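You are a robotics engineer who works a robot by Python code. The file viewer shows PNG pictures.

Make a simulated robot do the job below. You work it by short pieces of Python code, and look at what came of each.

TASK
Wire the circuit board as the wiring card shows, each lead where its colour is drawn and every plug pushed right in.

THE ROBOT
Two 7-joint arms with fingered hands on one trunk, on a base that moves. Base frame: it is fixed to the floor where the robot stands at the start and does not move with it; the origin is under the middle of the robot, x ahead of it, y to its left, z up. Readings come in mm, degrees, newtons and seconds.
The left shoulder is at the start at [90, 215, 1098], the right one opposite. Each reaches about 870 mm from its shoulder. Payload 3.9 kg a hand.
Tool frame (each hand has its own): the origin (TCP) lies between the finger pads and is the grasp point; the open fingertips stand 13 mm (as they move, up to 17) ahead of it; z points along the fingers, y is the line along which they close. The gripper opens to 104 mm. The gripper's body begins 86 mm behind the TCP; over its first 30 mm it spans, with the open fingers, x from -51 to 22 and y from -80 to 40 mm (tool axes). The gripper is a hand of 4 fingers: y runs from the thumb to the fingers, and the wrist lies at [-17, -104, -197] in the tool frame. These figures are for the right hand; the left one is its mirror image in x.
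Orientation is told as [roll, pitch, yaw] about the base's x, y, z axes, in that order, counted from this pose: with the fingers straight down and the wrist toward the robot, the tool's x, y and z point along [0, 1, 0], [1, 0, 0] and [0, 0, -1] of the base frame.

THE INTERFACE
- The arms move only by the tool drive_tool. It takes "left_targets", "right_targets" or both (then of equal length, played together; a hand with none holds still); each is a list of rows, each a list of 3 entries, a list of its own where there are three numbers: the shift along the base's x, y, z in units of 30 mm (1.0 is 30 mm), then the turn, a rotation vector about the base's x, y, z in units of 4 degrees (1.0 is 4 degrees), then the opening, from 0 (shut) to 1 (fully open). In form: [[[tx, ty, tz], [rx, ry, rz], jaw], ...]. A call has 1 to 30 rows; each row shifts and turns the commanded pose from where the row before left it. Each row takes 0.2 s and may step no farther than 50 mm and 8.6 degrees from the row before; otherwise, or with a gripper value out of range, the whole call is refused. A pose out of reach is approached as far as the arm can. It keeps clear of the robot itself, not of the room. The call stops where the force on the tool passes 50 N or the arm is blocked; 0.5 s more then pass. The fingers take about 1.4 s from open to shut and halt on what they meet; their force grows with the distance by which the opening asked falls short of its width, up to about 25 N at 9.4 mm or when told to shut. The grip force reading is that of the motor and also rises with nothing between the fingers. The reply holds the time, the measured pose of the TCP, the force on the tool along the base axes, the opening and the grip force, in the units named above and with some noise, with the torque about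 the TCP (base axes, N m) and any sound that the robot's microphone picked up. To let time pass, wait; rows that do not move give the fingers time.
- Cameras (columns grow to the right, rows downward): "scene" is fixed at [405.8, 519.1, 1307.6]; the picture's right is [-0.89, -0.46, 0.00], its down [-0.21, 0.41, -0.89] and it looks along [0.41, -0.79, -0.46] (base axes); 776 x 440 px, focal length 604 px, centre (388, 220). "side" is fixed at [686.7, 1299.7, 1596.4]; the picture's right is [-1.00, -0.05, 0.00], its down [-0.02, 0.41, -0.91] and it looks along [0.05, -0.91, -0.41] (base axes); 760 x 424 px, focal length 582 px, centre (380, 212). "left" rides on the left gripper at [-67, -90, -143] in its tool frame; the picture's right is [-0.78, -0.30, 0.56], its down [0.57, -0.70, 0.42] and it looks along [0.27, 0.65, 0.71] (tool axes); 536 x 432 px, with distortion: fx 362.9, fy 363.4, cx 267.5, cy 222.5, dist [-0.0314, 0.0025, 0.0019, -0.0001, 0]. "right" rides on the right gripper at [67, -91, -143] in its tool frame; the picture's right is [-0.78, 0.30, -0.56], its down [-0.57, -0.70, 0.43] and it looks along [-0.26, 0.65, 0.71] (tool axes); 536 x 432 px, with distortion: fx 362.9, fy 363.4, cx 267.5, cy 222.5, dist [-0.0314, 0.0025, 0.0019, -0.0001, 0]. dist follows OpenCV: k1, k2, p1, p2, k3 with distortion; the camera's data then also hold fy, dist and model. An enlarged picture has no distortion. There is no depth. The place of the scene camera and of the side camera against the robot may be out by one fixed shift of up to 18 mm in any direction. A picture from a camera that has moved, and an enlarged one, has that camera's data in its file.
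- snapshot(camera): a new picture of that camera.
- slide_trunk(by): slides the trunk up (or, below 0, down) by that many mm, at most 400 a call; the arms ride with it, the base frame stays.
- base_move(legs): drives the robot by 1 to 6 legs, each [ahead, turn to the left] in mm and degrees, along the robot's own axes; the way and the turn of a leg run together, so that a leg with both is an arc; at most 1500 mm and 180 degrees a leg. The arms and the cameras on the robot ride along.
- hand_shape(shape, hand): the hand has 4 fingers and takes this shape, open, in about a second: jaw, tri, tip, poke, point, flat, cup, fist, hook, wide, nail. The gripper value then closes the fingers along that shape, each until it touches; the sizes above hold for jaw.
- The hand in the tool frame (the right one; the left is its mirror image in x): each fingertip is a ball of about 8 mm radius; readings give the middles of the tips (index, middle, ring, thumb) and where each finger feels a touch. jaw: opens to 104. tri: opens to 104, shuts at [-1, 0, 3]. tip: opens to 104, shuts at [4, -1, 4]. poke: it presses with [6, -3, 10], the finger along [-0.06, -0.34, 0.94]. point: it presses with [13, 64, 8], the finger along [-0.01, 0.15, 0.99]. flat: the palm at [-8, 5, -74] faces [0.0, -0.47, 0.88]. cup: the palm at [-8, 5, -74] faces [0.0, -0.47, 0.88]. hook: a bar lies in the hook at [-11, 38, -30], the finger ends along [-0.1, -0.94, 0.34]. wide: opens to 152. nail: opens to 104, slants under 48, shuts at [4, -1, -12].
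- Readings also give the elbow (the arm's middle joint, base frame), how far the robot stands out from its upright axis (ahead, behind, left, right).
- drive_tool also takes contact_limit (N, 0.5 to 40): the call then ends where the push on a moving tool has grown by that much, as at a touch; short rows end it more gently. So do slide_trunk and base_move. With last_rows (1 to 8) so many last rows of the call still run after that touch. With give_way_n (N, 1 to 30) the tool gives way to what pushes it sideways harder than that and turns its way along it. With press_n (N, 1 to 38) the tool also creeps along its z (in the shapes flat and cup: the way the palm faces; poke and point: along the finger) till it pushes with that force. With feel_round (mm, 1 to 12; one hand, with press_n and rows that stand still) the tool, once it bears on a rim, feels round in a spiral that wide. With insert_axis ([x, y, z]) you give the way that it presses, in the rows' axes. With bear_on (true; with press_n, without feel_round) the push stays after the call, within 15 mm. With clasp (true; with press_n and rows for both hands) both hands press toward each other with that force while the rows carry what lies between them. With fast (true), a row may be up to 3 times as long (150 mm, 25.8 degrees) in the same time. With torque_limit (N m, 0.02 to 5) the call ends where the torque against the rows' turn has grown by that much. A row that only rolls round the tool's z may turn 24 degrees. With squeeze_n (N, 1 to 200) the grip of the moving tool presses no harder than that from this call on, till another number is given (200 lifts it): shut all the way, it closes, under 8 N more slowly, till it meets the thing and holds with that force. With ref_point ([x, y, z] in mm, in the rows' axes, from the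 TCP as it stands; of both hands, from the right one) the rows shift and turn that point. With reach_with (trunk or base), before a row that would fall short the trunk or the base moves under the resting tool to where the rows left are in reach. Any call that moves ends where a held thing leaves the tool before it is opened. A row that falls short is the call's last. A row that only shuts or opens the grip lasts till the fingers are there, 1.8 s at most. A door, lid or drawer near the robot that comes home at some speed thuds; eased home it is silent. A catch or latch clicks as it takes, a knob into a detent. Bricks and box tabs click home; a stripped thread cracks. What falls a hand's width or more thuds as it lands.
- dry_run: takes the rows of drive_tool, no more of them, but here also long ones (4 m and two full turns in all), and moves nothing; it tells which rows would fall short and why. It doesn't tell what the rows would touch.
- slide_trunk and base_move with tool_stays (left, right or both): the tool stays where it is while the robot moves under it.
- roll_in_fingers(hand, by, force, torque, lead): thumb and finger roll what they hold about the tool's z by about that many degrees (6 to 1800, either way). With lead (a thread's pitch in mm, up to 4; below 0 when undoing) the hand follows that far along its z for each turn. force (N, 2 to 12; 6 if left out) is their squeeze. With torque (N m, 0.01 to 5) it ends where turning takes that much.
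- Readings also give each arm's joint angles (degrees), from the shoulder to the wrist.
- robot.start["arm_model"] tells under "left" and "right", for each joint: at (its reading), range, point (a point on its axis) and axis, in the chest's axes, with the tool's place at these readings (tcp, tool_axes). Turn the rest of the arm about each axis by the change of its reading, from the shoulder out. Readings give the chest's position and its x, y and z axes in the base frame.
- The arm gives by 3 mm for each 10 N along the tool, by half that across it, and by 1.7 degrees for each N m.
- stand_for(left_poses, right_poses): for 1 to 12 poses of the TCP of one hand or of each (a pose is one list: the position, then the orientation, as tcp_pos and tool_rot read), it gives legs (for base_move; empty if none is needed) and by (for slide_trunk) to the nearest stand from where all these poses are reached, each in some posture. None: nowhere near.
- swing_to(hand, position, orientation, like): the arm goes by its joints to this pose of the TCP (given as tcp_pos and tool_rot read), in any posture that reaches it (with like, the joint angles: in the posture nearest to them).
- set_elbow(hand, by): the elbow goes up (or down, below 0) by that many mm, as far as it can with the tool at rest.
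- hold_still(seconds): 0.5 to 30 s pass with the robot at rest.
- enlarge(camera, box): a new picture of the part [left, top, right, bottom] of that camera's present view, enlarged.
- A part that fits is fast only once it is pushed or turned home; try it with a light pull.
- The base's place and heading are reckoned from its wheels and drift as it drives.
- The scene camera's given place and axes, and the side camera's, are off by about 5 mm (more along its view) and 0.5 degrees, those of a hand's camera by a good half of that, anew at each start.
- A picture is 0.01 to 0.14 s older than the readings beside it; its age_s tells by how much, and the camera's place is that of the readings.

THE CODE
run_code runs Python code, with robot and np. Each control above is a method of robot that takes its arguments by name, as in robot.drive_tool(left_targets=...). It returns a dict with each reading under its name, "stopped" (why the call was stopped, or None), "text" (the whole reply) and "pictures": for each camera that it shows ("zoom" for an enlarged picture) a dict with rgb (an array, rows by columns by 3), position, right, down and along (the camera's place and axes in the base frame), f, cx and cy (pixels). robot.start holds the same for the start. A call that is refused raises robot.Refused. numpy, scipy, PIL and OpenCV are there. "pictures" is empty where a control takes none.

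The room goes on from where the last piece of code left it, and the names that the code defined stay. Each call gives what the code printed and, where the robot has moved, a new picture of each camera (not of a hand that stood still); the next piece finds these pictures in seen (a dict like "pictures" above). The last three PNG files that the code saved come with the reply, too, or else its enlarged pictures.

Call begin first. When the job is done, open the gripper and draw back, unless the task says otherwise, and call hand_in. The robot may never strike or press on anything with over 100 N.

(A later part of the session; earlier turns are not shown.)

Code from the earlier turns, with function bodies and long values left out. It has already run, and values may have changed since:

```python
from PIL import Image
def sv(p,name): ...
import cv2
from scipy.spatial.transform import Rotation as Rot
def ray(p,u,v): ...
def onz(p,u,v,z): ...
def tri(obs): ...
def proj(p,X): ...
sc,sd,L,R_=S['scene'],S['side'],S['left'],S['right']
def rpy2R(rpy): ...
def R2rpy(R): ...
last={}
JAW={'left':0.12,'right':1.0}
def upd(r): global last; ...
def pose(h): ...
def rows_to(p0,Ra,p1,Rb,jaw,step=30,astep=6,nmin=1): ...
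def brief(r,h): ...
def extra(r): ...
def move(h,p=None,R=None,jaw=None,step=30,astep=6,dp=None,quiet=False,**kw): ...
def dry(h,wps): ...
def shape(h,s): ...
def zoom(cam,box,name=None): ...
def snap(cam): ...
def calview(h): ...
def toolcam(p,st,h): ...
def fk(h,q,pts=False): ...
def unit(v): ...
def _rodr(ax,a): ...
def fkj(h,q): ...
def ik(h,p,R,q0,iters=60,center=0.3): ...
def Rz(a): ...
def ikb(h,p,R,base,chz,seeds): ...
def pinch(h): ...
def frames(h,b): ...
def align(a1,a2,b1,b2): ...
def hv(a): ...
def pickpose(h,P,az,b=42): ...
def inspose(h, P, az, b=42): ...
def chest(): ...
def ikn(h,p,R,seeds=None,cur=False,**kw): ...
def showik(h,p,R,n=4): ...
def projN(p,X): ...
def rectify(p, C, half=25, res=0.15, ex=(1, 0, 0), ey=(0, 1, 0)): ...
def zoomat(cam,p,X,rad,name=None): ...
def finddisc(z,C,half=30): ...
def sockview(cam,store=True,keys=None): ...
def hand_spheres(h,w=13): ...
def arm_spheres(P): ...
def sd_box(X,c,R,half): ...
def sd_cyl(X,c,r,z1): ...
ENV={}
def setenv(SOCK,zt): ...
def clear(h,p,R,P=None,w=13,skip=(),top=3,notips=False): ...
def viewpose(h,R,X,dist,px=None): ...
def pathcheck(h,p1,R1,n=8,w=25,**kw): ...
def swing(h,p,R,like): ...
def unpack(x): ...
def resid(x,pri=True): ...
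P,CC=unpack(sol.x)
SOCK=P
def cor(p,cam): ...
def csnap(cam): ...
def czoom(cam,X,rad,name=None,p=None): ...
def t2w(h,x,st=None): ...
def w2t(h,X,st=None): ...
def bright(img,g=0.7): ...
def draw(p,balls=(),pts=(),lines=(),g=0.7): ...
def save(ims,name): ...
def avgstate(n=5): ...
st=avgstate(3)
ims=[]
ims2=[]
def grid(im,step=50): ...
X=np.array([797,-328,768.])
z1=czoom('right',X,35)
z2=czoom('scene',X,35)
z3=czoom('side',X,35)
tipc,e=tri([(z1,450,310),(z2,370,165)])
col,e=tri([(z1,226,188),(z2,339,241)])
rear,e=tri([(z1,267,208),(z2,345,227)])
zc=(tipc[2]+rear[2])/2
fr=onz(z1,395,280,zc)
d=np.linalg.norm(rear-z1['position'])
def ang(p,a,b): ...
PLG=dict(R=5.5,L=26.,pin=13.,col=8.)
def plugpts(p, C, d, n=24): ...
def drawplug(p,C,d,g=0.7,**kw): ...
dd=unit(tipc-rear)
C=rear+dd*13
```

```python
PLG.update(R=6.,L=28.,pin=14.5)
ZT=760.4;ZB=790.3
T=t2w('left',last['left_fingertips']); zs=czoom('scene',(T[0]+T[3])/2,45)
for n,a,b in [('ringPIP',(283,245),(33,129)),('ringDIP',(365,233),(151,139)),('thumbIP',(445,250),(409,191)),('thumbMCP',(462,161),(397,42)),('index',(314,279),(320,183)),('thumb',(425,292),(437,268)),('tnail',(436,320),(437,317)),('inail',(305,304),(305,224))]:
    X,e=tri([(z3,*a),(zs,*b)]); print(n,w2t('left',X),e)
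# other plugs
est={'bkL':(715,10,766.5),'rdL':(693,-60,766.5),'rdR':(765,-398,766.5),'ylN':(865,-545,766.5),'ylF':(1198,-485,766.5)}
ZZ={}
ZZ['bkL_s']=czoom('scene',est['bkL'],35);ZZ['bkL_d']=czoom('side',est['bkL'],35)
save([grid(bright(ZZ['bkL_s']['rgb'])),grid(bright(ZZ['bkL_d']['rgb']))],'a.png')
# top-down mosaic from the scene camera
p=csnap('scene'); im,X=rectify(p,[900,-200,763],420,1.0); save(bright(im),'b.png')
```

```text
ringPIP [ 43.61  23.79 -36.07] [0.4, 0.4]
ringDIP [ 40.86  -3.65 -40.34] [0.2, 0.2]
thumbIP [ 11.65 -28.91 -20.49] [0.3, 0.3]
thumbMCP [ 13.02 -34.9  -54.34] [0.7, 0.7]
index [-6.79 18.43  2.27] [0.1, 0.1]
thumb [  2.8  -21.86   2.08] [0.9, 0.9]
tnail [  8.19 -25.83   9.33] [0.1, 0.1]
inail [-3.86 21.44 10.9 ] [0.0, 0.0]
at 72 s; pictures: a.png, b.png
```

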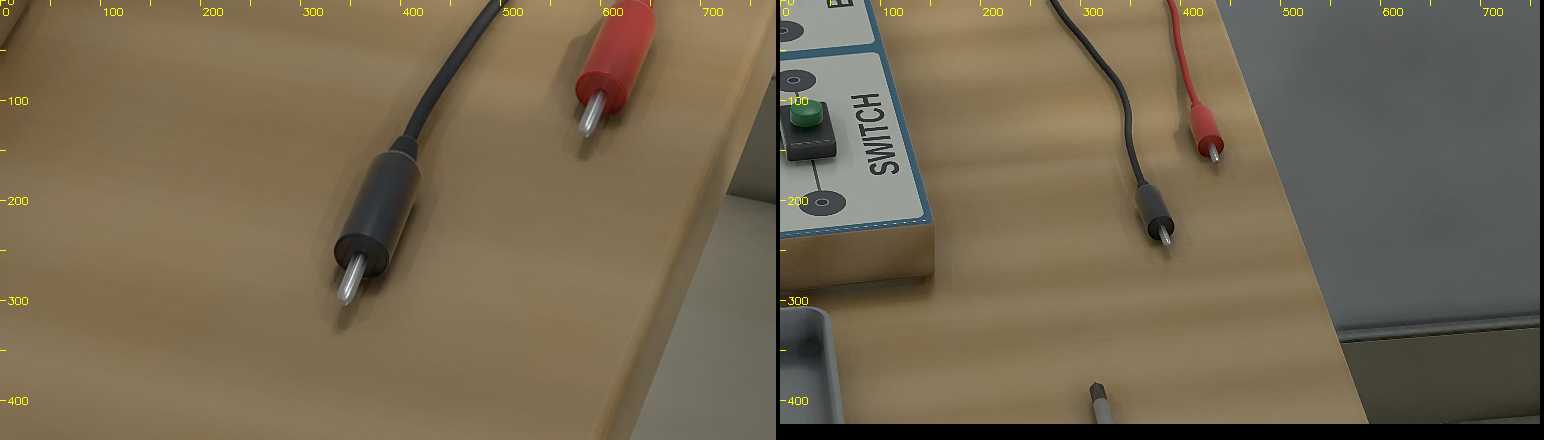

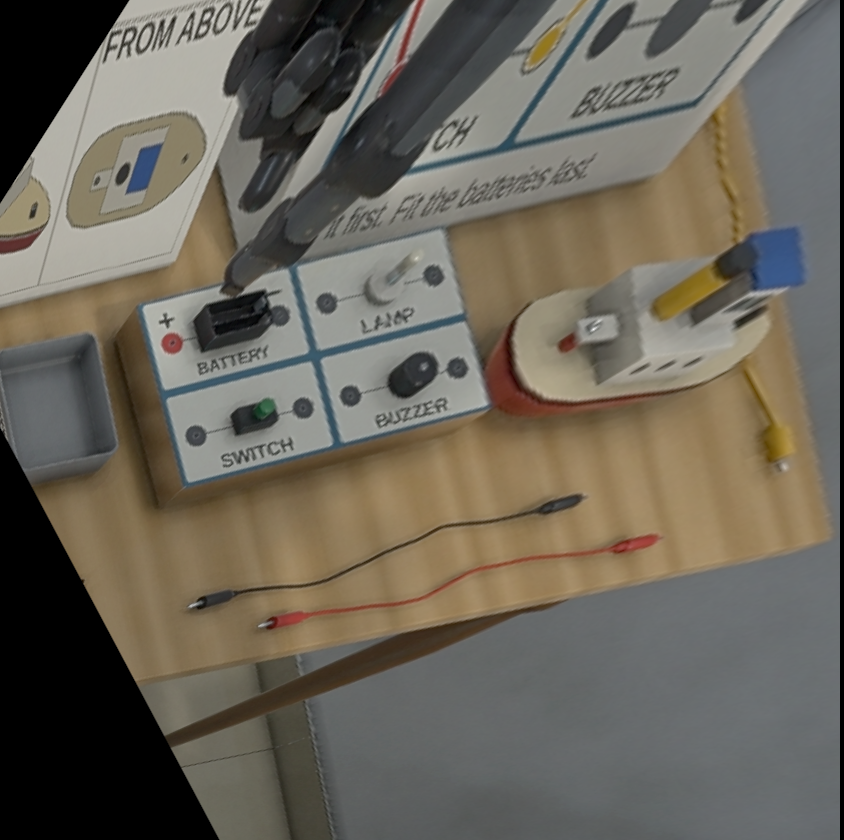

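```python
z=ZZ['bkL_s']; a=onz(z,345,297,766.5); f=onz(z,361,256,766.5); c=onz(z,405,144,766.5); dd=unit(a-c); C=f-dd*14
print(C,dd,np.degrees(np.arctan2(dd[1],dd[0])),np.linalg.norm(a-f))
save([drawplug(z,C,dd),drawplug(ZZ['bkL_d'],C,dd)],'a.png')
PL={'bkL':(C,dd),'bkR':(rear+unit((tipc-rear)*[1,1,0])*14,unit((tipc-rear)*[1,1,0]))}
BC,EX,EY=setenv(SOCK,ZT)
def addplug(k): ENV['P'+k]=lambda X,k=k: np.minimum(sd_cyl(X,SOCK[k],6,ZB+28),sd_cyl(X,SOCK[k],3,ZB+50))
used=['bat+','bat-','swL','swR','lampL','lampR']
for k in used: addplug(k)
for k in used:
    print('==',k)
    for h,azs in (('left',range(-120,31,15)),('right',range(0,151,15))):
        for az in azs:
            p,R=inspose(h,SOCK[k]+[0,0,19],az)
            c=clear(h,p,R,w=20,skip=('P'+k,),top=3)
            if c[0][0]>-8: print('  ',h,az,c)
for k in used: del ENV['P'+k]
```

```text
), (1.8, 'Pbat-', 'palm'), (8.6, 'board', 'ring')]
   right 120 [(-1.3, 'bat', 'ring'), (8.6, 'board', 'ring'), (11.8, 'Pbat-', 'palm')]
   right 135 [(3.6, 'bat', 'ring'), (8.6, 'board', 'ring'), (24.0, 'Pbat-', 'palm')]
   right 150 [(2.0, 'bat', 'thumb'), (10.1, 'board', 'index'), (25.4, 'card', 'palm')]
== bat-
   left -120 [(2.3, 'bat', 'thumb'), (10.0, 'board', 'ring'), (20.0, 'card', 'ring')]
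   left -105 [(3.5, 'bat', 'ring'), (8.6, 'board', 'ring'), (23.0, 'Pbat+', 'palm')]
   left -90 [(-2.0, 'bat', 'ring'), (8.6, 'board', 'ring'), (11.2, 'Pbat+', 'palm')]
   left -75 [(-7.4, 'bat', 'ring'), (1.2, 'Pbat+', 'palm'), (8.6, 'board', 'ring')]
   left -60 [(-7.4, 'bat', 'ring'), (-2.5, 'Pbat+', 'ring'), (8.6, 'board', 'ring')]
   left -45 [(-7.4, 'bat', 'ring'), (8.6, 'board', 'ring'), (16.0, 'Pbat+', 'mid')]
   left -30 [(-2.5, 'bat', 'index'), (8.6, 'board', 'ring'), (21.7, 'PlampL', 'thumb')]
   left -15 [(-2.5, 'bat', 'index'), (8.6, 'board', 'ring'), (17.3, 'PlampL', 'thumb')]
   left 0 [(-3.5, 'bat', 'index'), (8.6, 'board', 'ring'), (11.2, 'PswR', 'palm')]
   left 15 [(-3.9, 'bat', 'index'), (0.3, 'PswR', 'palm'), (6.2, 'PlampL', 'thumb')]
   right 15 [(-2.2, 'bat', 'thumb'), (0.9, 'PswR', 'palm'), (3.8, 'PlampL', 'index')]
   right 30 [(-2.6, 'PlampL', 'index'), (-1.8, 'bat', 'thumb'), (8.6, 'board', 'ring')]
   right 90 [(-7.0, 'PlampL', 'mid'), (1.7, 'lamp', 'ring'), (8.6, 'board', 'ring')]
   right 120 [(-6.3, 'PlampL', 'ring'), (8.6, 'board', 'ring'), (9.1, 'bat', 'index')]
   right 135 [(3.9, 'PlampL', 'ring'), (4.7, 'bat', 'index'), (8.6, 'board', 'ring')]
   right 150 [(-5.7, 'PlampL', 'thumb'), (1.1, 'bat', 'index'), (4.0, 'card', 'ring')]
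== swL
   left -120 [(9.5, 'board', 'ring'), (15.4, 'sw', 'index'), (19.7, 'tray', 'ring')]
   left -105 [(10.1, 'board', 'index'), (12.8, 'tray', 'ring'), (19.2, 'sw', 'index')]
   left -90 [(7.5, 'tray', 'ring'), (10.1, 'board', 'index'), (23.7, 'sw', 'index')]
   left -75 [(6.0, 'tray', 'ring'), (10.1, 'board', 'index'), (28.0, 'sw', 'thumb')]
   left -60 [(5.9, 'tray', 'ring'), (10.1, 'board', 'index'), (23.6, 'sw', 'thumb')]
   left -45 [(7.1, 'tray', 'ring'), (10.1, 'board', 'index'), (19.4, 'sw', 'thumb')]
   left -30 [(10.1, 'board', 'index'), (15.9, 'sw', 'thumb'), (16.7, 'tray', 'ring')]
   left -15 [(10.1, 'board', 'index'), (13.5, 'sw', 'thumb'), (22.5, 'tray', 'mid')]
   left 0 [(10.1, 'board', 'index'), (12.0, 'sw', 'thumb'), (27.8, 'tray', 'index')]
   left 15 [(10.1, 'board', 'index'), (11.6, 'sw', 'thumb'), (29.5, 'tray', 'index')]
   left 30 [(10.1, 'board', 'index'), (11.9, 'sw', 'thumb'), (33.7, 'tray', 'index')]
   right 0 [(8.7, 'sw', 'index'), (10.1, 'board', 'index'), (34.9, 'tray', 'thumb')]
   right 15 [(7.3, 'sw', 'index'), (10.1, 'board', 'index'), (36.2, 'tray', 'thumb')]
   right 30 [(7.0, 'sw', 'index'), (9.3, 'board', 'ring'), (38.2, 'tray', 'thumb')]
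   right 45 [(7.2, 'sw', 'index'), (8.6, 'board', 'ring'), (38.5, 'table', 'ring')]
   right 60 [(0.2, 'sw', 'mid'), (8.6, 'board', 'ring'), (28.8, 'PswR', 'mid')]
   right 75 [(-3.7, 'sw', 'ring'), (8.6, 'board', 'ring'), (15.1, 'PswR', 'mid')]
   right 105 [(-4.1, 'sw', 'ring'), (1.7, 'PswR', 'palm'), (8.6, 'board', 'ring')]
   right 120 [(1.5, 'sw', 'ring'), (8.6, 'board', 'ring'), (11.8, 'PswR', 'palm')]
   right 135 [(7.7, 'sw', 'ring'), (8.6, 'board', 'ring'), (15.9, 'bat', 'ring')]
   right 150 [(7.4, 'bat', 'ring'), (8.6, 'board', 'ring'), (14.2, 'sw', 'thumb')]
== swR
   left -120 [(8.0, 'bat', 'ring'), (8.6, 'board', 'ring'), (14.4, 'sw', 'thumb')]
   left -105 [(6.9, 'sw', 'ring'), (8.6, 'board', 'ring'), (16.8, 'bat', 'ring')]
   left -90 [(0.9, 'sw', 'ring'), (8.6, 'board', 'ring'), (11.1, 'PswL', 'palm')]
   left -75 [(-4.5, 'sw', 'ring'), (1.0, 'PswL', 'palm'), (8.6, 'board', 'ring')]
   left -45 [(-2.7, 'sw', 'ring'), (8.6, 'board', 'ring'), (15.9, 'PswL', 'mid')]
   left -30 [(0.5, 'sw', 'mid'), (8.6, 'board', 'ring'), (30.2, 'PswL', 'mid')]
   left -15 [(7.2, 'sw', 'index'), (8.6, 'board', 'ring'), (38.5, 'table', 'ring')]
   left 0 [(6.9, 'sw', 'index'), (9.5, 'board', 'ring'), (38.5, 'table', 'ring')]
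   left 15 [(7.3, 'sw', 'index'), (10.1, 'board', 'index'), (38.5, 'table', 'ring')]
   left 30 [(8.9, 'sw', 'index'), (10.1, 'board', 'index'), (38.5, 'table', 'ring')]
   right 0 [(10.1, 'board', 'index'), (11.9, 'sw', 'thumb'), (38.5, 'table', 'ring')]
   right 15 [(10.1, 'board', 'index'), (11.6, 'sw', 'thumb'), (38.5, 'table', 'ring')]
   right 30 [(9.3, 'board', 'ring'), (12.1, 'sw', 'thumb'), (38.5, 'table', 'ring')]
   right 45 [(8.6, 'board', 'ring'), (13.6, 'sw', 'thumb'), (34.8, 'buz', 'mid')]
   right 60 [(8.6, 'board', 'ring'), (16.1, 'sw', 'thumb'), (27.3, 'buz', 'ring')]
   right 75 [(8.6, 'board', 'ring'), (14.6, 'buz', 'ring'), (19.7, 'sw', 'thumb')]
   right 90 [(8.6, 'board', 'ring'), (9.6, 'buz', 'ring'), (23.9, 'sw', 'thumb')]
   right 105 [(8.6, 'board', 'ring'), (15.3, 'buz', 'ring'), (27.9, 'sw', 'index')]
   right 120 [(8.6, 'board', 'ring'), (23.3, 'sw', 'index'), (23.8, 'buz', 'ring')]
   right 135 [(8.6, 'board', 'ring'), (15.1, 'PlampL', 'mid'), (18.9, 'sw', 'index')]
   right 150 [(-2.6, 'PlampL', 'ring'), (8.6, 'board', 'ring'), (15.1, 'sw', 'index')]
== lampL
   left -120 [(-5.2, 'Pbat-', 'thumb'), (6.9, 'card', 'ring'), (10.1, 'board', 'ring')]
   left -105 [(3.3, 'Pbat-', 'ring'), (8.6, 'board', 'ring'), (11.7, 'bat', 'ring')]
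   left -90 [(-6.7, 'Pbat-', 'ring'), (7.7, 'bat', 'ring'), (8.6, 'board', 'ring')]
   left -60 [(-7.4, 'Pbat-', 'mid'), (-1.9, 'bat', 'ring'), (8.6, 'board', 'ring')]
   left -30 [(-7.8, 'Pbat-', 'index'), (8.5, 'bat', 'ring'), (8.6, 'board', 'ring')]
   left 0 [(-6.6, 'PswR', 'ring'), (-2.3, 'Pbat-', 'index'), (8.6, 'board', 'ring')]
   left 15 [(4.2, 'Pbat-', 'index'), (8.6, 'board', 'ring'), (9.5, 'lamp', 'thumb')]
   left 30 [(4.9, 'lamp', 'thumb'), (8.6, 'board', 'ring'), (11.7, 'Pbat-', 'index')]
   right 0 [(-1.8, 'Pbat-', 'thumb'), (8.6, 'board', 'ring'), (9.3, 'PswR', 'palm')]
   right 15 [(6.5, 'Pbat-', 'thumb'), (7.8, 'lamp', 'index'), (8.6, 'board', 'ring')]
   right 30 [(0.2, 'lamp', 'index'), (8.6, 'board', 'ring'), (12.2, 'Pbat-', 'thumb')]
   right 45 [(-4.3, 'lamp', 'index'), (8.6, 'board', 'ring'), (17.6, 'Pbat-', 'thumb')]
   right 135 [(2.7, 'lamp', 'ring'), (8.6, 'board', 'ring'), (15.6, 'card', 'ring')]
   right 150 [(2.2, 'card', 'ring'), (6.9, 'lamp', 'thumb'), (10.1, 'board', 'index')]
== lampR
   left -120 [(3.2, 'card', 'ring'), (7.3, 'lamp', 'thumb'), (10.0, 'board', 'ring')]
   left -105 [(1.5, 'lamp', 'ring'), (8.6, 'board', 'ring'), (18.3, 'card', 'ring')]
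   left -30 [(-7.2, 'lamp', 'mid'), (8.6, 'board', 'ring'), (28.7, 'buz', 'ring')]
   left -15 [(-4.2, 'lamp', 'index'), (8.6, 'board', 'ring'), (18.5, 'buz', 'ring')]
   left 0 [(0.9, 'lamp', 'index'), (8.6, 'board', 'ring'), (13.7, 'buz', 'ring')]
   left 15 [(8.4, 'lamp', 'index'), (8.6, 'board', 'ring'), (19.6, 'buz', 'ring')]
   left 30 [(8.6, 'board', 'ring'), (15.4, 'lamp', 'index'), (22.8, 'boat', 'palm')]
   right 0 [(5.1, 'lamp', 'thumb'), (8.6, 'board', 'ring'), (26.1, 'boat', 'index')]
   right 15 [(8.6, 'board', 'ring'), (9.9, 'lamp', 'thumb'), (20.8, 'boat', 'mid')]
   right 30 [(10.1, 'board', 'index'), (11.3, 'boat', 'ring'), (15.5, 'lamp', 'thumb')]
   right 45 [(2.4, 'boat', 'ring'), (10.1, 'board', 'index'), (19.1, 'lamp', 'thumb')]
   right 60 [(1.1, 'boat', 'ring'), (10.1, 'board', 'index'), (22.3, 'lamp', 'thumb')]
   right 75 [(8.0, 'boat', 'ring'), (10.1, 'board', 'index'), (26.3, 'lamp', 'thumb')]
   right 90 [(10.1, 'board', 'index'), (12.7, 'boat', 'ring'), (30.6, 'lamp', 'thumb')]
   right 105 [(10.1, 'board', 'index'), (14.7, 'boat', 'palm'), (31.4, 'card', 'index')]
   right 120 [(10.1, 'board', 'index'), (26.4, 'card', 'ring'), (28.4, 'boat', 'wrist')]
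   right 135 [(10.1, 'board', 'index'), (11.9, 'card', 'ring'), (25.4, 'lamp', 'index')]
   right 150 [(-1.5, 'card', 'ring'), (10.1, 'board', 'index'), (21.3, 'lamp', 'index')]
at 72 s; pictures: a.png
```

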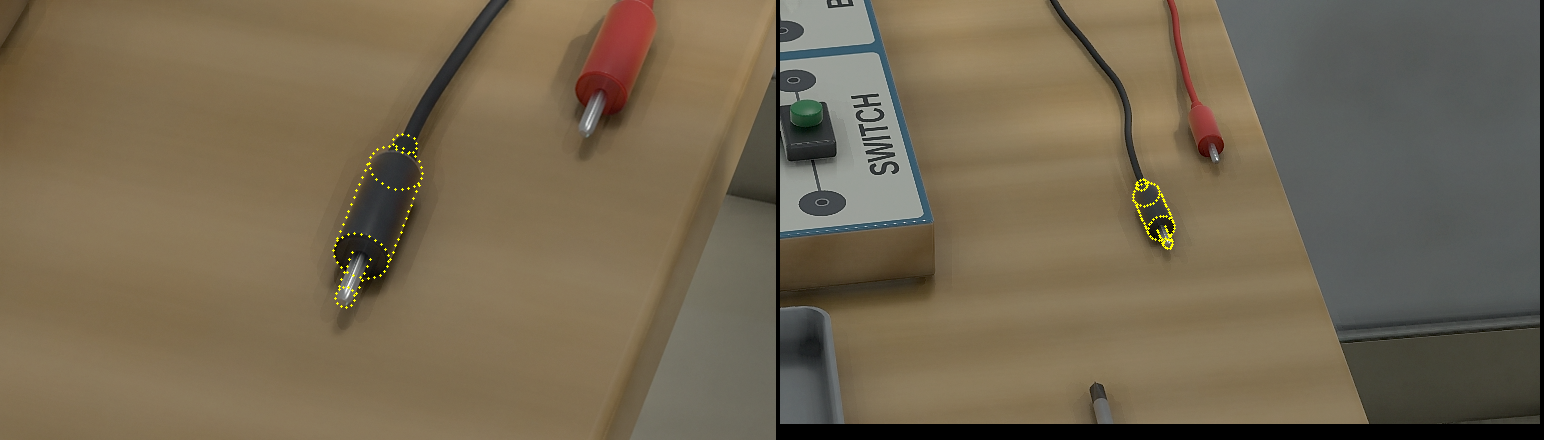

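```python
m=lambda a,b:(SOCK[a]+SOCK[b])/2
zb1=czoom('scene',m('bat+','bat-')+[0,0,5],50); zb2=czoom('right',m('bat+','bat-')+[0,0,5],55); zb3=czoom('side',m('bat+','bat-')+[0,0,5],50)
def boxl(c,hx,hy,z0,z1):
    P=[np.array(c)*[1,1,0]+sx*hx*EX+sy*hy*EY for sx,sy in ((1,1),(1,-1),(-1,-1),(-1,1))]; L=[]
    for i in range(4):
        a,b=P[i],P[(i+1)%4]; L+=[(a+[0,0,z0],b+[0,0,z0]),(a+[0,0,z1],b+[0,0,z1]),(a+[0,0,z0],a+[0,0,z1])]
    return L
L_=boxl(m('bat+','bat-'),17,31,ZB,ZB+16)+boxl(m('swL','swR'),12,18,ZB,ZB+10)
save([grid(draw(zb1,lines=L_)),grid(draw(zb2,lines=L_))],'a.png')
zl=czoom('scene',m('lampL','lampR')+[0,-60,15],90); zl2=czoom('right',m('lampL','lampR')+[-30,-50,15],120)
L2=boxl(m('lampL','lampR'),7,7,ZB,ZB+32)+boxl(m('buzL','buzR'),15,15,ZB,ZB+14)+boxl(BC,90,150,ZT,ZB)
save([grid(draw(zl,lines=L2)),grid(draw(zl2,lines=L2))],'b.png')
print(EX,EY,BC)
```

```text
[0.97 0.25 0.  ] [-0.25  0.97  0.  ] [934.03 -63.45 790.3 ]
at 72 s; pictures: a.png, b.png
```

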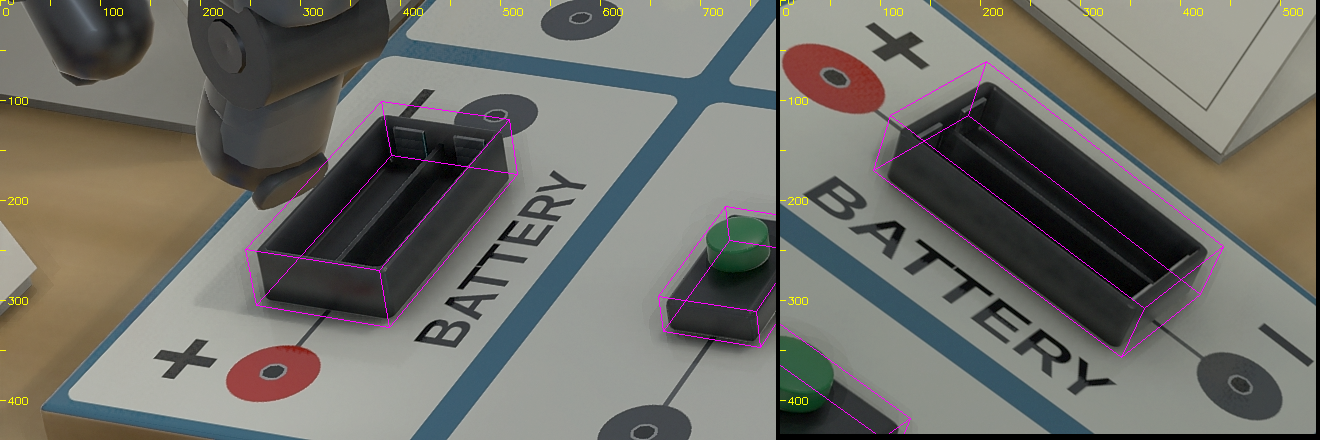

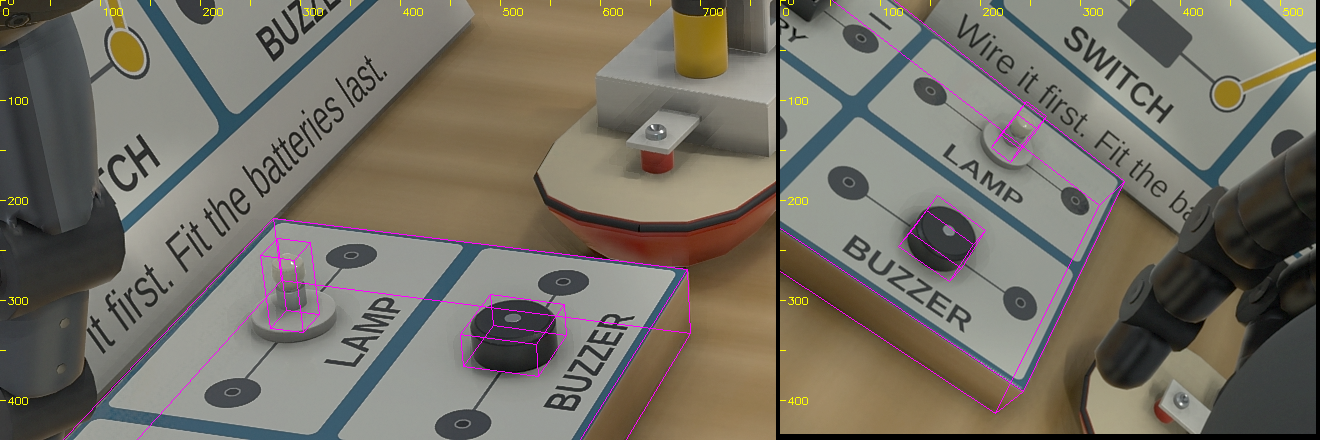

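```python
Rb_=np.c_[EX,EY,[0,0,1]]
ENV['bat']=lambda X: sd_box(X,m('bat+','bat-'),Rb_,np.array([16,29.5,14]))
ENV['lamp']=lambda X: np.minimum(sd_cyl(X,m('lampL','lampR'),15,ZB+5),sd_cyl(X,m('lampL','lampR'),6,ZB+31))
ps=csnap('scene');pd=csnap('side');pr=csnap('right')
sc_,sd_=cor(sc,'scene'),cor(sd,'side')
TL=tri([(sc_,55,124),(sd_,205,195)]);TR=tri([(sc_,208,60),(sd_,219,146)]);BL=tri([(sc_,178,293),(sd_,274,284)]);BR=tri([(sc_,287,189),(sd_,274,216)])
print(TL,TR,BL,BR)
print('stern',onz(zl,640,232,793),onz(zl,535,190,793),'funnel',tri([(sc_,341,180),(sd_,326,206)]),'roof',tri([(sc_,349,173),(sd_,326,201)]))
def azof(d): return np.degrees(np.arctan2(d[1],d[0]))
B=41
for h,k in (('left','bkL'),('right','bkR')):
    C,d=PL[k]; p,R=pickpose(h,(C-d*6)*[1,1,0]+[0,0,ZT+8.5],azof(d),B); print(h,C,azof(d),p,R2rpy(R))
    o=showik(h,p,R)
    for mm,q,P_ in o[:3]: print('    ',clear(h,p,R,P_,w=24,notips=True))
for h,k,azs in (('left','bat-',(-110,-30,-15)),('right','lampR',(30,90,110))):
    for az in azs:
        p,R=inspose(h,SOCK[k]+[0,0,20],az,B); print(h,k,az,clear(h,p,R,w=20)); o=showik(h,p,R,3)
```

```text
(array([1190.11,   11.28, 1030.37]), [2.2, 2.2]) (array([1286.98, -399.19, 1024.62]), [0.9, 0.9]) (array([1045.47,  -21.11,  765.23]), [2.9, 2.9]) (array([1138.35, -429.99,  766.44]), [5.4, 5.4])
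stern [ 914.98 -243.78  793.  ] [ 973.91 -253.52  793.  ] funnel (array([ 948.69, -348.88,  851.47]), [0.9, 0.9]) roof (array([ 954.2 , -386.53,  851.17]), [0.0, 0.0])
left [717.98   8.64 766.5 ] 105.8972351705263 [719.41   2.87 774.3 ] [ 47.75 -12.64  27.14]
   14 [  88.   -8. -123.   63. -112.  101.  -80.] elb [ 612.   33. 1158.] wr [ 662. -177.  893.]
   8 [   8.  -15.  -49.   63.  -67. -102.   57.] elb [391.  27. 936.] wr [ 662. -178.  893.]
   8 [   4.  -15.  -42.   85.  104.  101. -145.] elb [378.  27. 934.] wr [ 662. -177.  893.]
     [(3.0, 'table', 'thumb'), (49.2, 'board', 'index'), (81.5, 'sw', 'index')]
     [(3.0, 'table', 'thumb'), (49.2, 'board', 'index'), (81.5, 'sw', 'index')]
     [(3.0, 'table', 'thumb'), (49.2, 'board', 'index'), (81.5, 'sw', 'index')]
right [ 811.42 -333.43  766.94] -74.37938440016521 [ 809.63 -327.77  774.3 ] [-47.75 -12.64   4.38]
   40 [-10.  20. -33.  99. -57. -75.  44.] elb [ 398. -415.  930.] wr [ 666. -204.  892.]
   30 [-16.   7. -23.  97. -68. -65.  38.] elb [ 361. -359.  921.] wr [ 666. -204.  892.]
   21 [  -8.   28.  -26.  116.  136.   82. -151.] elb [ 423. -452.  944.] wr [ 666. -204.  893.]
   12 [  88.   33. -135.  101. -141.   90.  -70.] elb [ 720. -322. 1212.] wr [ 666. -204.  892.]
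     [(3.0, 'table', 'thumb'), (34.6, 'boat', 'index'), (57.8, 'board', 'index')]
     [(3.0, 'table', 'thumb'), (34.6, 'boat', 'index'), (57.8, 'board', 'index')]
     [(3.0, 'table', 'thumb'), (34.6, 'boat', 'index'), (57.8, 'board', 'index')]
left bat- -110 [(7.0, 'bat', 'thumb'), (10.7, 'board', 'ring'), (27.7, 'card', 'mid')]
   12 [ 65.  14. -90.  19. -30.  42. 160.] elb [ 594.  155. 1087.] wr [916. 122. 968.]
   10 [ 61.   9. -51.  12. -70.  48. 162.] elb [ 593.  139. 1081.] wr [916. 122. 968.]
   10 [ 73. -13.  79.  21. -20. -59. -15.] elb [ 606.   71. 1114.] wr [916. 122. 968.]
left bat- -30 [(0.9, 'bat', 'index'), (10.6, 'board', 'ring'), (30.6, 'sw', 'ring')]
   36 [  87.   13. -109.   57. -126.   54.  -14.] elb [ 627.  132. 1184.] wr [812. -59. 968.]
   28 [  92.   10. -119.   56. -118.   50.  -11.] elb [ 630.  112. 1202.] wr [812. -59. 968.]
   19 [ 33.  -4. -41.  61. -22. -68. 135.] elb [501.  90. 975.] wr [812. -59. 968.]
left bat- -15 [(0.6, 'bat', 'index'), (10.6, 'board', 'ring'), (24.1, 'sw', 'ring')]
   28 [  85.    5. -108.   46. -121.   64.   -9.] elb [ 624.   94. 1168.] wr [825. -99. 968.]
   12 [ 39. -11. -41.  50. -25. -76. 150.] elb [519.  57. 995.] wr [825. -99. 968.]
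right lampR 30 [(11.1, 'board', 'index'), (12.4, 'boat', 'ring'), (16.6, 'lamp', 'thumb')]
   33 [  81.   41. -108.   73. -131.   60.   -4.] elb [ 716. -361. 1201.] wr [ 850. -147.  968.]
   23 [ 20.   0. -15.  74. -33. -70. 128.] elb [ 535. -284.  944.] wr [ 850. -147.  968.]
   14 [ 19.  -9.  10.  87. 144.  66. -80.] elb [ 517. -255.  943.] wr [ 850. -147.  968.]
right lampR 90 [(11.1, 'board', 'index'), (14.1, 'boat', 'ring'), (31.3, 'lamp', 'thumb')]
   61 [ 31.  48. -47.  83.  44. -34.  82.] elb [ 608. -472. 1044.] wr [ 905. -300.  968.]
   42 [  49.   57.  -71.   64.  -86.   19. -130.] elb [ 651. -476. 1116.] wr [ 905. -300.  968.]
   10 [  91.   45. -137.   66. -127.   -7.  -39.] elb [ 714. -373. 1244.] wr [ 905. -300.  968.]
right lampR 110 [(11.1, 'board', 'index'), (21.2, 'boat', 'palm'), (30.3, 'card', 'index')]
   70 [ 47.  52. -61.  72.  93. -31.  35.] elb [ 654. -460. 1100.] wr [ 953. -328.  968.]
   69 [ 40.  47. -47.  71.  83. -38.  35.] elb [ 639. -454. 1068.] wr [ 953. -328.  968.]
   26 [  67.   53. -111.   61.    9.   20.  146.] elb [ 685. -441. 1160.] wr [ 953. -328.  968.]
at 72 s; pictures: none, as the robot has not moved
```

```python
def cardf(BL,BR,TL):
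    BL,BR,TL=map(np.array,(BL,BR,TL))
    u=unit(BR-BL);v=TL-BL;v=v-u*(v@u);hh=np.linalg.norm(v);v=v/hh;n=np.cross(u,v);L=np.linalg.norm(BR-BL)
    return lambda X: sd_box(X,(BL+BR)/2+v*hh/2,np.c_[u,v,n],np.array([L/2,hh/2,3]))
ENV['card']=cardf([1040,-18,763.],[1134,-428,763.],[1188,11,1031.])
ENV['boat']=lambda X: np.minimum(np.minimum(sd_box(X,np.array([946,-368,760.]),Rz(8),np.array([50,126,35])),sd_box(X,np.array([950,-365,760.]),Rz(8),np.array([27,50,60]))),sd_box(X,np.array([952,-372,760.]),Rz(8),np.array([20,38,96])))
def go(h,p,R,minc=15,w=25,**kw):
    c=pathcheck(h,p,R,w=w); d=dry(h,[(p,R)])['text'].split('\n')[0]
    print('path',c,'|',d)
    if c[0][0]<minc or not d.startswith('every'): print('NOT MOVED'); return None
    return move(h,p,R,**kw)
go('right',np.array([830,-420,1030.]),rpy2R([0,0,0]))
C,d=PL['bkL']; pp,Rp=pickpose('left',(C-d*6)*[1,1,0]+[0,0,ZT+8.5],azof(d),B)
r=go('left',np.array([740,60,960.]),rpy2R([15,-5,15]))
if r: r=go('left',pp+[0,0,60],Rp)
print(last['left_joint angles'],last['left_elbow'],last['chest position'])
```

```text
path ((176.3, 'boat', 'index'), 3, array([  65.,  124.,  -76.,  120.,  -92.,   41., -147.])) | every row is in reach
   > right joints allow a turn about the tool's z of: [340.0, -10.0]
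right t 73.9 pos [829.6, -419.3, 1028.9] rot [0.0, 0.1, -0.1] F [-1.2, -0.6, -0.3] w 26.9 ff 0.0 stop None
path ((164.4, 'board', 'index'), 18, array([ 103.,   53., -100.,  121., -124.,   82.,  -85.])) | every row is in reach
   > left joints allow a turn about the tool's z of: [60.0, -290.0]
left t 75.7 pos [740.9, 58.8, 960.0] rot [14.8, -5.1, 15.0] F [0.2, -0.3, 0.5] w 25.7 ff 0.0 stop None
path ((59.7, 'table', 'thumb'), 15, array([ 102.,   -5., -123.,   74., -101.,  100.,  -78.])) | every row is in reach
   > left joints allow a turn about the tool's z of: [80.0, -20.0]
left t 77.6 pos [719.0, 4.6, 834.3] rot [47.8, -12.8, 27.2] F [0.0, -1.3, -0.7] w 25.7 ff 0.1 stop None
[97.2, -1.8, -118.2, 73.9, -108.3, 104.5, -78.9] [622.2, 48.4, 1207.9] [295.5, -122.3, 1202.9]
at 78 s; pictures: scene, right, left, side
```

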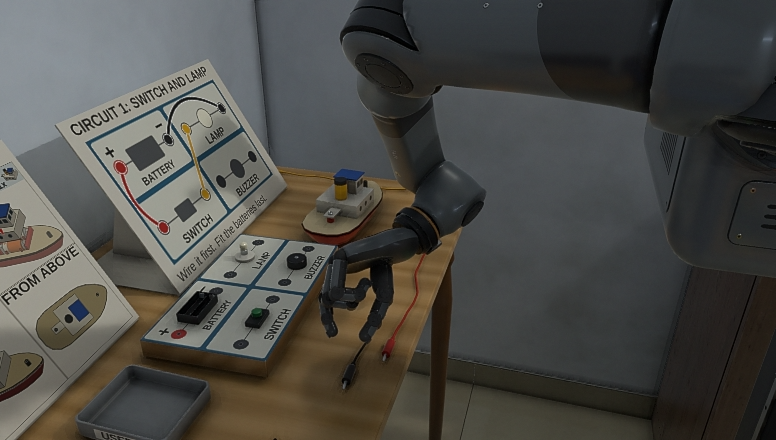

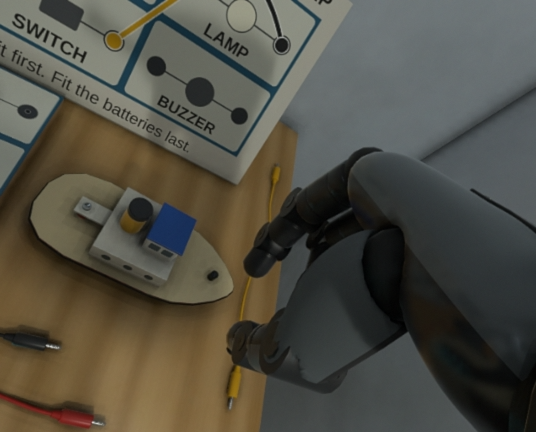

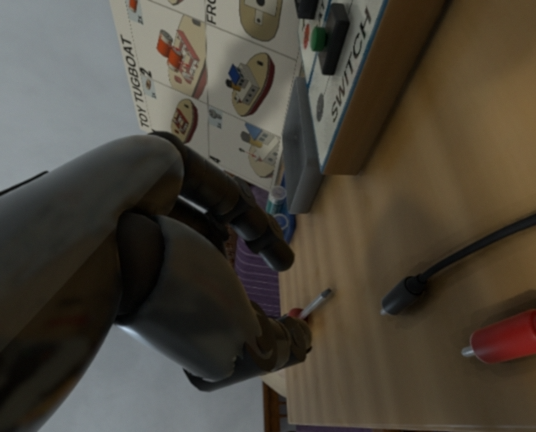

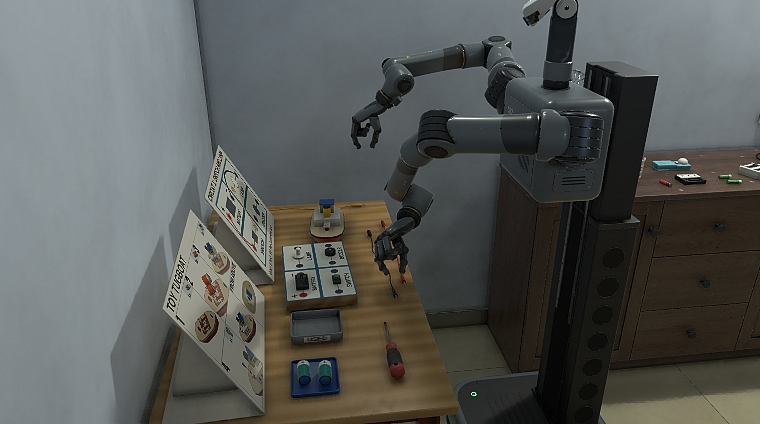

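```python
move('left',pp+[0,0,15],Rp,jaw=0.2,step=12)
move('left',pp+[0,0,15],Rp)
def look(h,X,rad=28,plug=None,cams=('scene','side'),name='a.png',g=0.6,pts=(),tips=True):
    T=t2w(h,last[h+'_fingertips']); out={}; ims=[]
    for cam in list(cams)+[h]:
        z=czoom(cam,X,rad); out[cam]=z; balls=[(T[0],8),(T[3],8)] if tips else []
        im=drawplug(z,*plug,g=g,balls=balls,pts=pts) if plug else draw(z,balls=balls,g=g,pts=pts)
        ims.append(grid(im))
    if len(ims)>2: save(ims[:2],name); save(ims[2:],'b.png')
    else: save(ims,name)
    return out
Z=look('left',C+[0,0,8],plug=(C,d)); print(last['left_fingertips'])
```

```text
> left joints allow a turn about the tool's z of: [80.0, -20.0]
left t 78.8 pos [718.6, 2.3, 789.3] rot [47.6, -12.9, 27.3] F [-0.4, -0.4, 0.0] w 21.3 ff 0.1 stop None
   > left joints allow a turn about the tool's z of: [80.0, -20.0]
left t 79.3 pos [719.2, 2.1, 788.7] rot [48.1, -12.3, 26.6] F [-0.2, 0.6, -0.4] w 21.3 ff 0.0 stop None
[[-7.5, 16.8, 3.6], [10.9, -3.3, -46.0], [30.0, -6.5, -53.2], [0.3, -19.5, 3.1]]
at 79 s; pictures: scene, left, side, a.png, b.png
```

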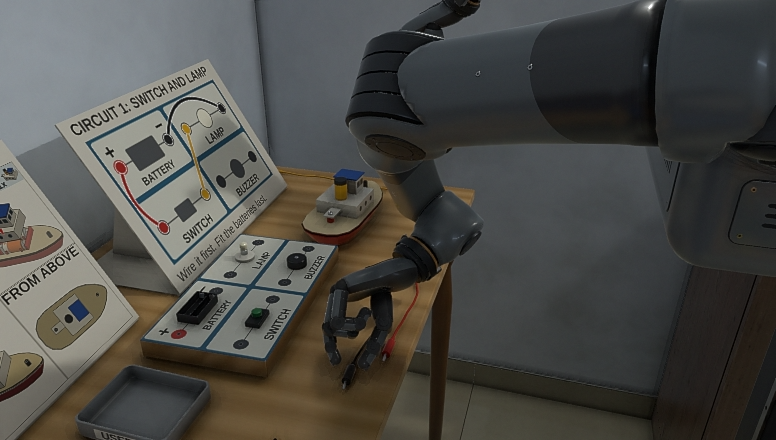

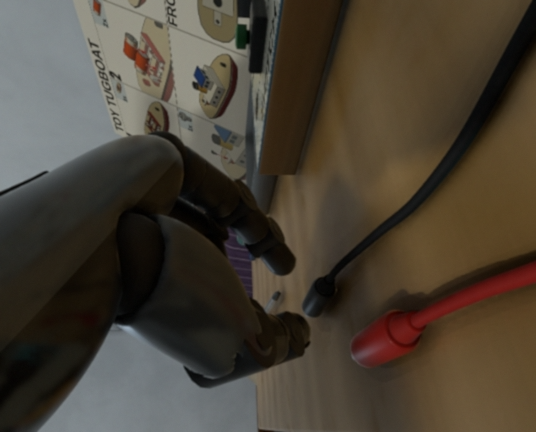

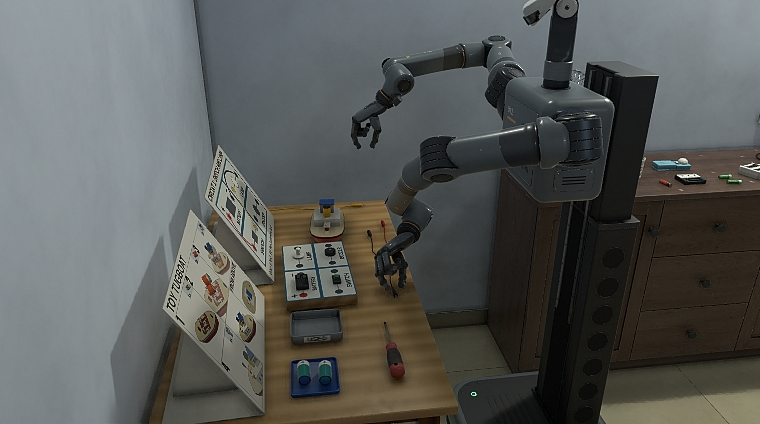

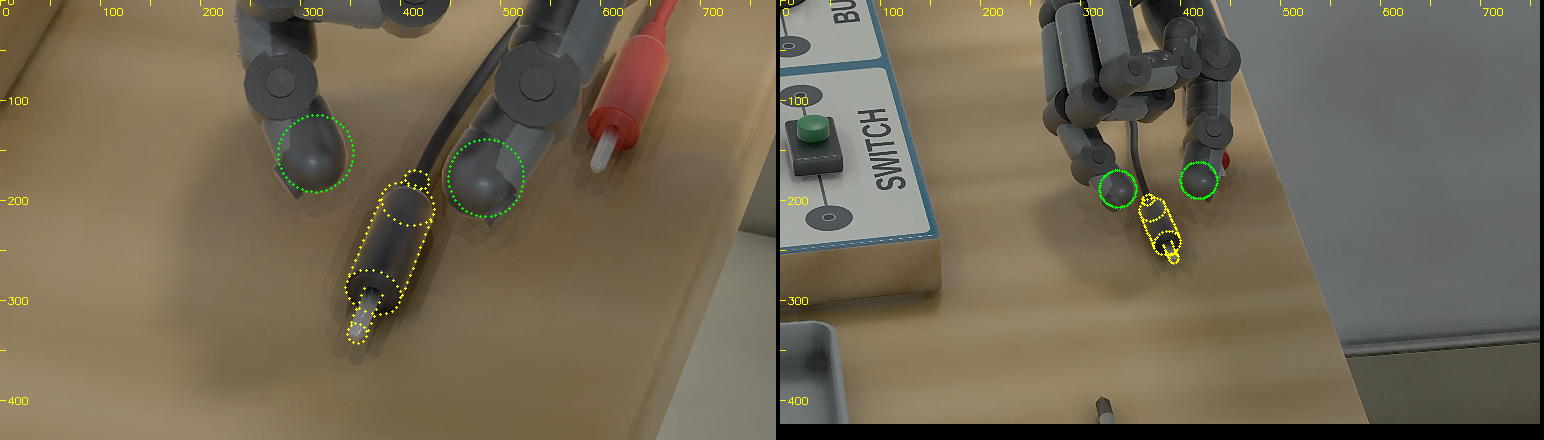

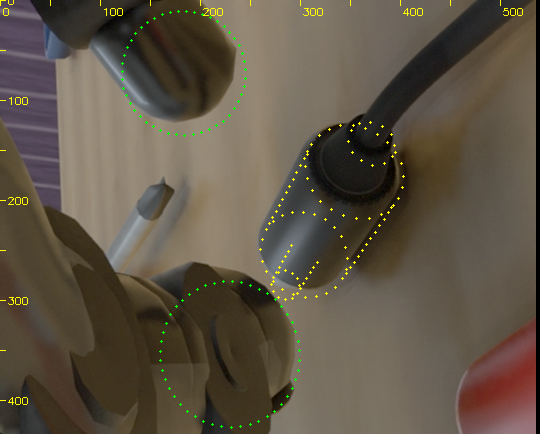

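```python
def touches(r,h):
    return {k:v for k,v in r.items() if 'touch' in k or 'feel' in k}
move('left',pp+[0.3,0.3,4],Rp,step=6,contact_limit=3)
r=move('left',dp=[0,0,-9],step=1,contact_limit=2.5)
print(r['text'])
print(t2w('left',last['left_fingertips']))
Z=look('left',C+[0,0,4],plug=(C,d))
```

```text
> left joints allow a turn about the tool's z of: [80.0, -20.0]
left t 80.2 pos [721.3, 4.2, 780.0] rot [47.6, -12.8, 27.2] F [-0.5, -0.7, 0.0] w 21.3 ff 0.0 stop None
   > left_touch: [-, -, -, [-3.0, -21.5, 13.1]]
   > left joints allow a turn about the tool's z of: [80.0, -20.0]
   > stopped in row 6 (left hand): the force on the tool changed by as much as was asked; the commanded pose now lies on the row's line, as far along as the tool got
left t 81.8 pos [721.4, 3.2, 775.7] rot [47.6, -12.6, 27.2] F [1.3, 0.9, 3.5] w 19.9 ff 0.0 stop stopped in row 6 (left hand): the force on the tool changed by as much as was asked; the commanded pose now lies on the row's line, as far along as the tool got
time_s: 81.8
left_tcp_pos: [721.4, 3.2, 775.7]
left_tool_rot: [47.6, -12.6, 27.2]
left_ft_force: [1.3, 0.9, 3.5]
left_moment: [-0.02, 0.08, -0.02]
left_width: 19.9
left_finger_force: 0.0
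left_shape: tip
left_fingertips: [[-7.5, 16.8, 3.6], [10.9, -3.3, -46.0], [30.0, -6.5, -53.2], [0.7, -18.0, 2.7]]
left_touch: [-, -, -, [-3.0, -21.5, 13.1]]
left_joint angles: [79.8, -1.9, -111.0, 65.1, -128.2, 109.4, -83.8]
left_elbow: [610.7, 67.1, 1128.2]
right_tcp_pos: [830.5, -419.9, 1029.6]
right_tool_rot: [0.0, 0.1, -0.1]
right_ft_force: [-0.4, -0.3, -0.3]
right_moment: [-0.04, 0.0, -0.02]
right_width: 26.9
right_finger_force: 0.1
right_shape: tip
right_fingertips: [[8.6, 19.4, 4.4], [-11.3, -3.6, -46.2], [-29.9, -6.8, -54.2], [-0.4, -21.6, 1.5]]
right_joint angles: [109.0, 125.3, -115.1, 120.1, -100.3, 50.2, -148.2]
right_elbow: [429.5, -601.6, 1283.9]
left joints allow a turn about the tool's z of: [80.0, -20.0]
trunk travel left (down, up): [-657.0, 283.0]
robot x, y, heading: [297.1, -121.1, 11.6]
stands out: [510.0, 237.0, 298.0, 559.0]
chest position: [295.9, -120.5, 1203.8]
chest axes: [[0.9784, 0.2066, 0.0001], [-0.2066, 0.9784, 0.0003], [-0.0001, -0.0003, 1.0]]
stopped in row 6 (left hand): the force on the tool changed by as much as was asked; the commanded pose now lies on the row's line, as far along as the tool got
[[738.62   9.36 771.59]
 [723.12 -25.84 813.11]
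 [713.21 -22.43 830.91]
 [704.9   -2.51 770.5 ]]
at 82 s; pictures: scene, left, side, a.png, b.png
```

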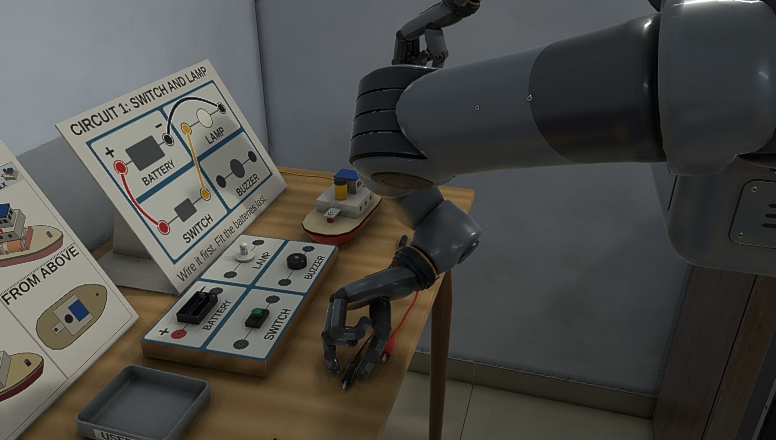

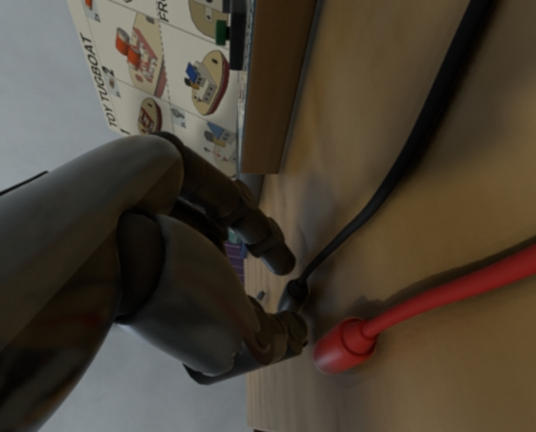

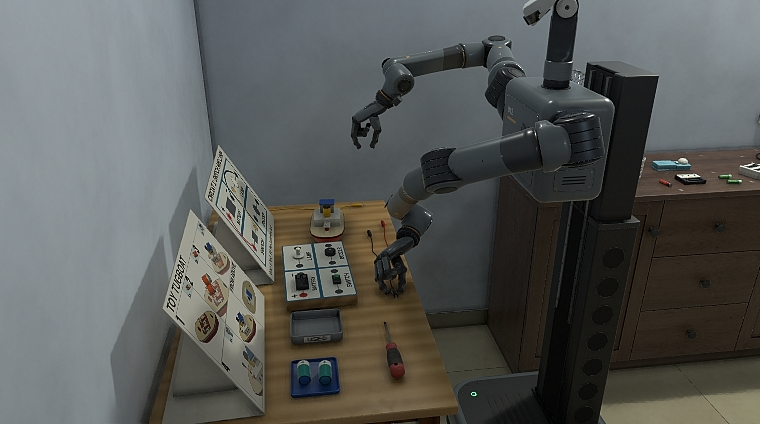

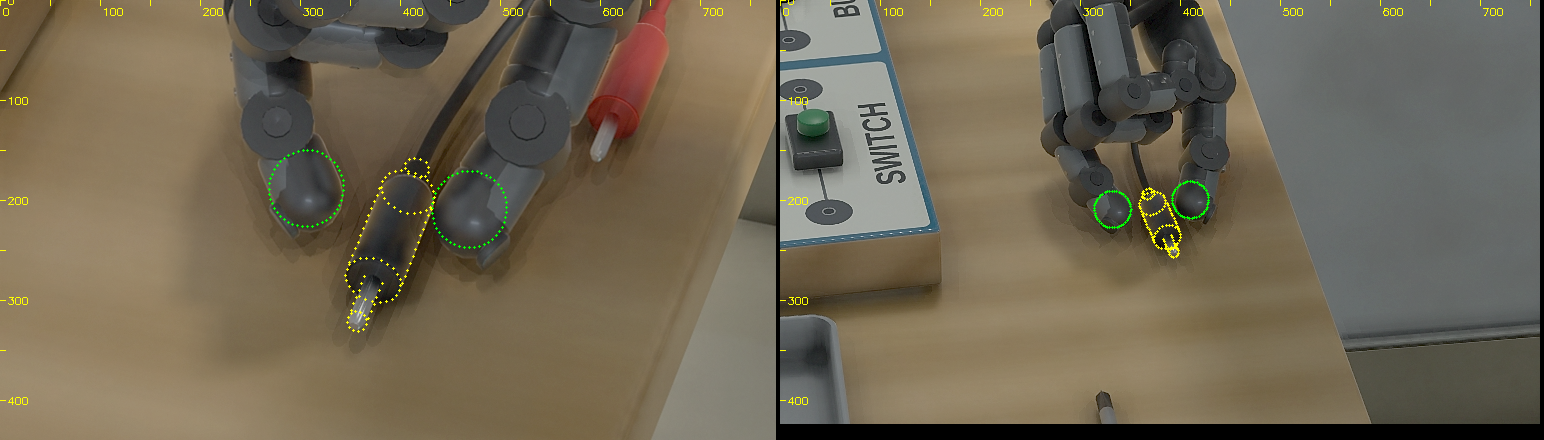

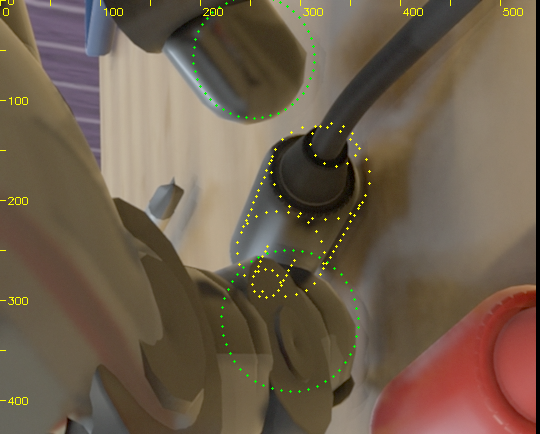

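```python
def tipsw(h): 
    T=t2w(h,last[h+'_fingertips']); return T[0],T[3]
def still(h,jaw=None,n=1,**kw):
    if jaw is not None: JAW[h]=jaw
    r=upd(robot.drive_tool(**{h+'_targets':[[[0,0,0],[0,0,0],float(JAW[h])]]*n},**kw)); 
    print(h,'t',r['time_s'],'pos',r[h+'_tcp_pos'],'F',r.get(h+'_mean force',r[h+'_ft_force']),'w',r[h+'_width'],'ff',r[h+'_finger_force'],'touch',r.get(h+'_touch'),'stop',r['stopped']); return r
move('left',dp=[-1,-0.3,0.8],quiet=True)
still('left',0.15,3); print(tipsw('left'))
r=move('left',dp=[0,0,-4],step=0.7,contact_limit=3); print(tipsw('left'))
still('left',None,3)
still('left',0.0,3,squeeze_n=7); print(tipsw('left'),last['left_fingertips'])
Z=look('left',C+[0,0,4],plug=(C,d),rad=20)
```

```text
left t 84.0 pos [719.1, 4.0, 777.1] F [0.28, -0.04, 1.33] w 9.2 ff 1.0 touch [[-7.4, 4.8, 6.0], None, None, [-5.3, -7.2, 3.7]] stop None
(array([731.14,   8.05, 771.45]), array([708.79,  -0.59, 772.97]))
   > left_touch: [[-7.2, 4.9, 4.9], -, -, [-4.2, -6.0, 4.5]]
   > left joints allow a turn about the tool's z of: [80.0, -20.0]
   > stopped in row 5 (left hand): the force on the tool changed by as much as was asked; the commanded pose now lies on the row's line, as far along as the tool got
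left t 85.6 pos [718.3, 3.0, 775.1] rot [47.6, -12.8, 27.4] F [-0.3, 0.0, 1.0] w 9.7 ff 0.5 stop stopped in row 5 (left hand): the force on the tool changed by as much as was asked; the commanded pose now lies on the row's line, as far along as the tool got
(array([730.32,   7.11, 769.45]), array([706.62,  -0.79, 770.19]))
left t 86.3 pos [718.4, 3.0, 775.2] F [0.1, -0.13, 1.36] w 9.7 ff 0.5 touch [[-7.8, 4.5, 4.9], None, None, [-4.1, -5.7, 4.9]] stop None
left t 87.4 pos [718.5, 2.9, 775.2] F [0.02, -0.06, 1.2] w 7.6 ff 7.0 touch [[-6.1, 3.2, 4.6], None, None, [-3.9, -6.4, 4.0]] stop None
(array([729.24,   5.84, 767.91]), array([709.39,   0.48, 773.28])) [[-8.6, 9.0, 4.7], [11.3, -2.7, -54.2], [30.6, -5.4, -61.5], [1.5, -9.4, 1.4]]
at 87 s; pictures: scene, left, side, a.png, b.png
```

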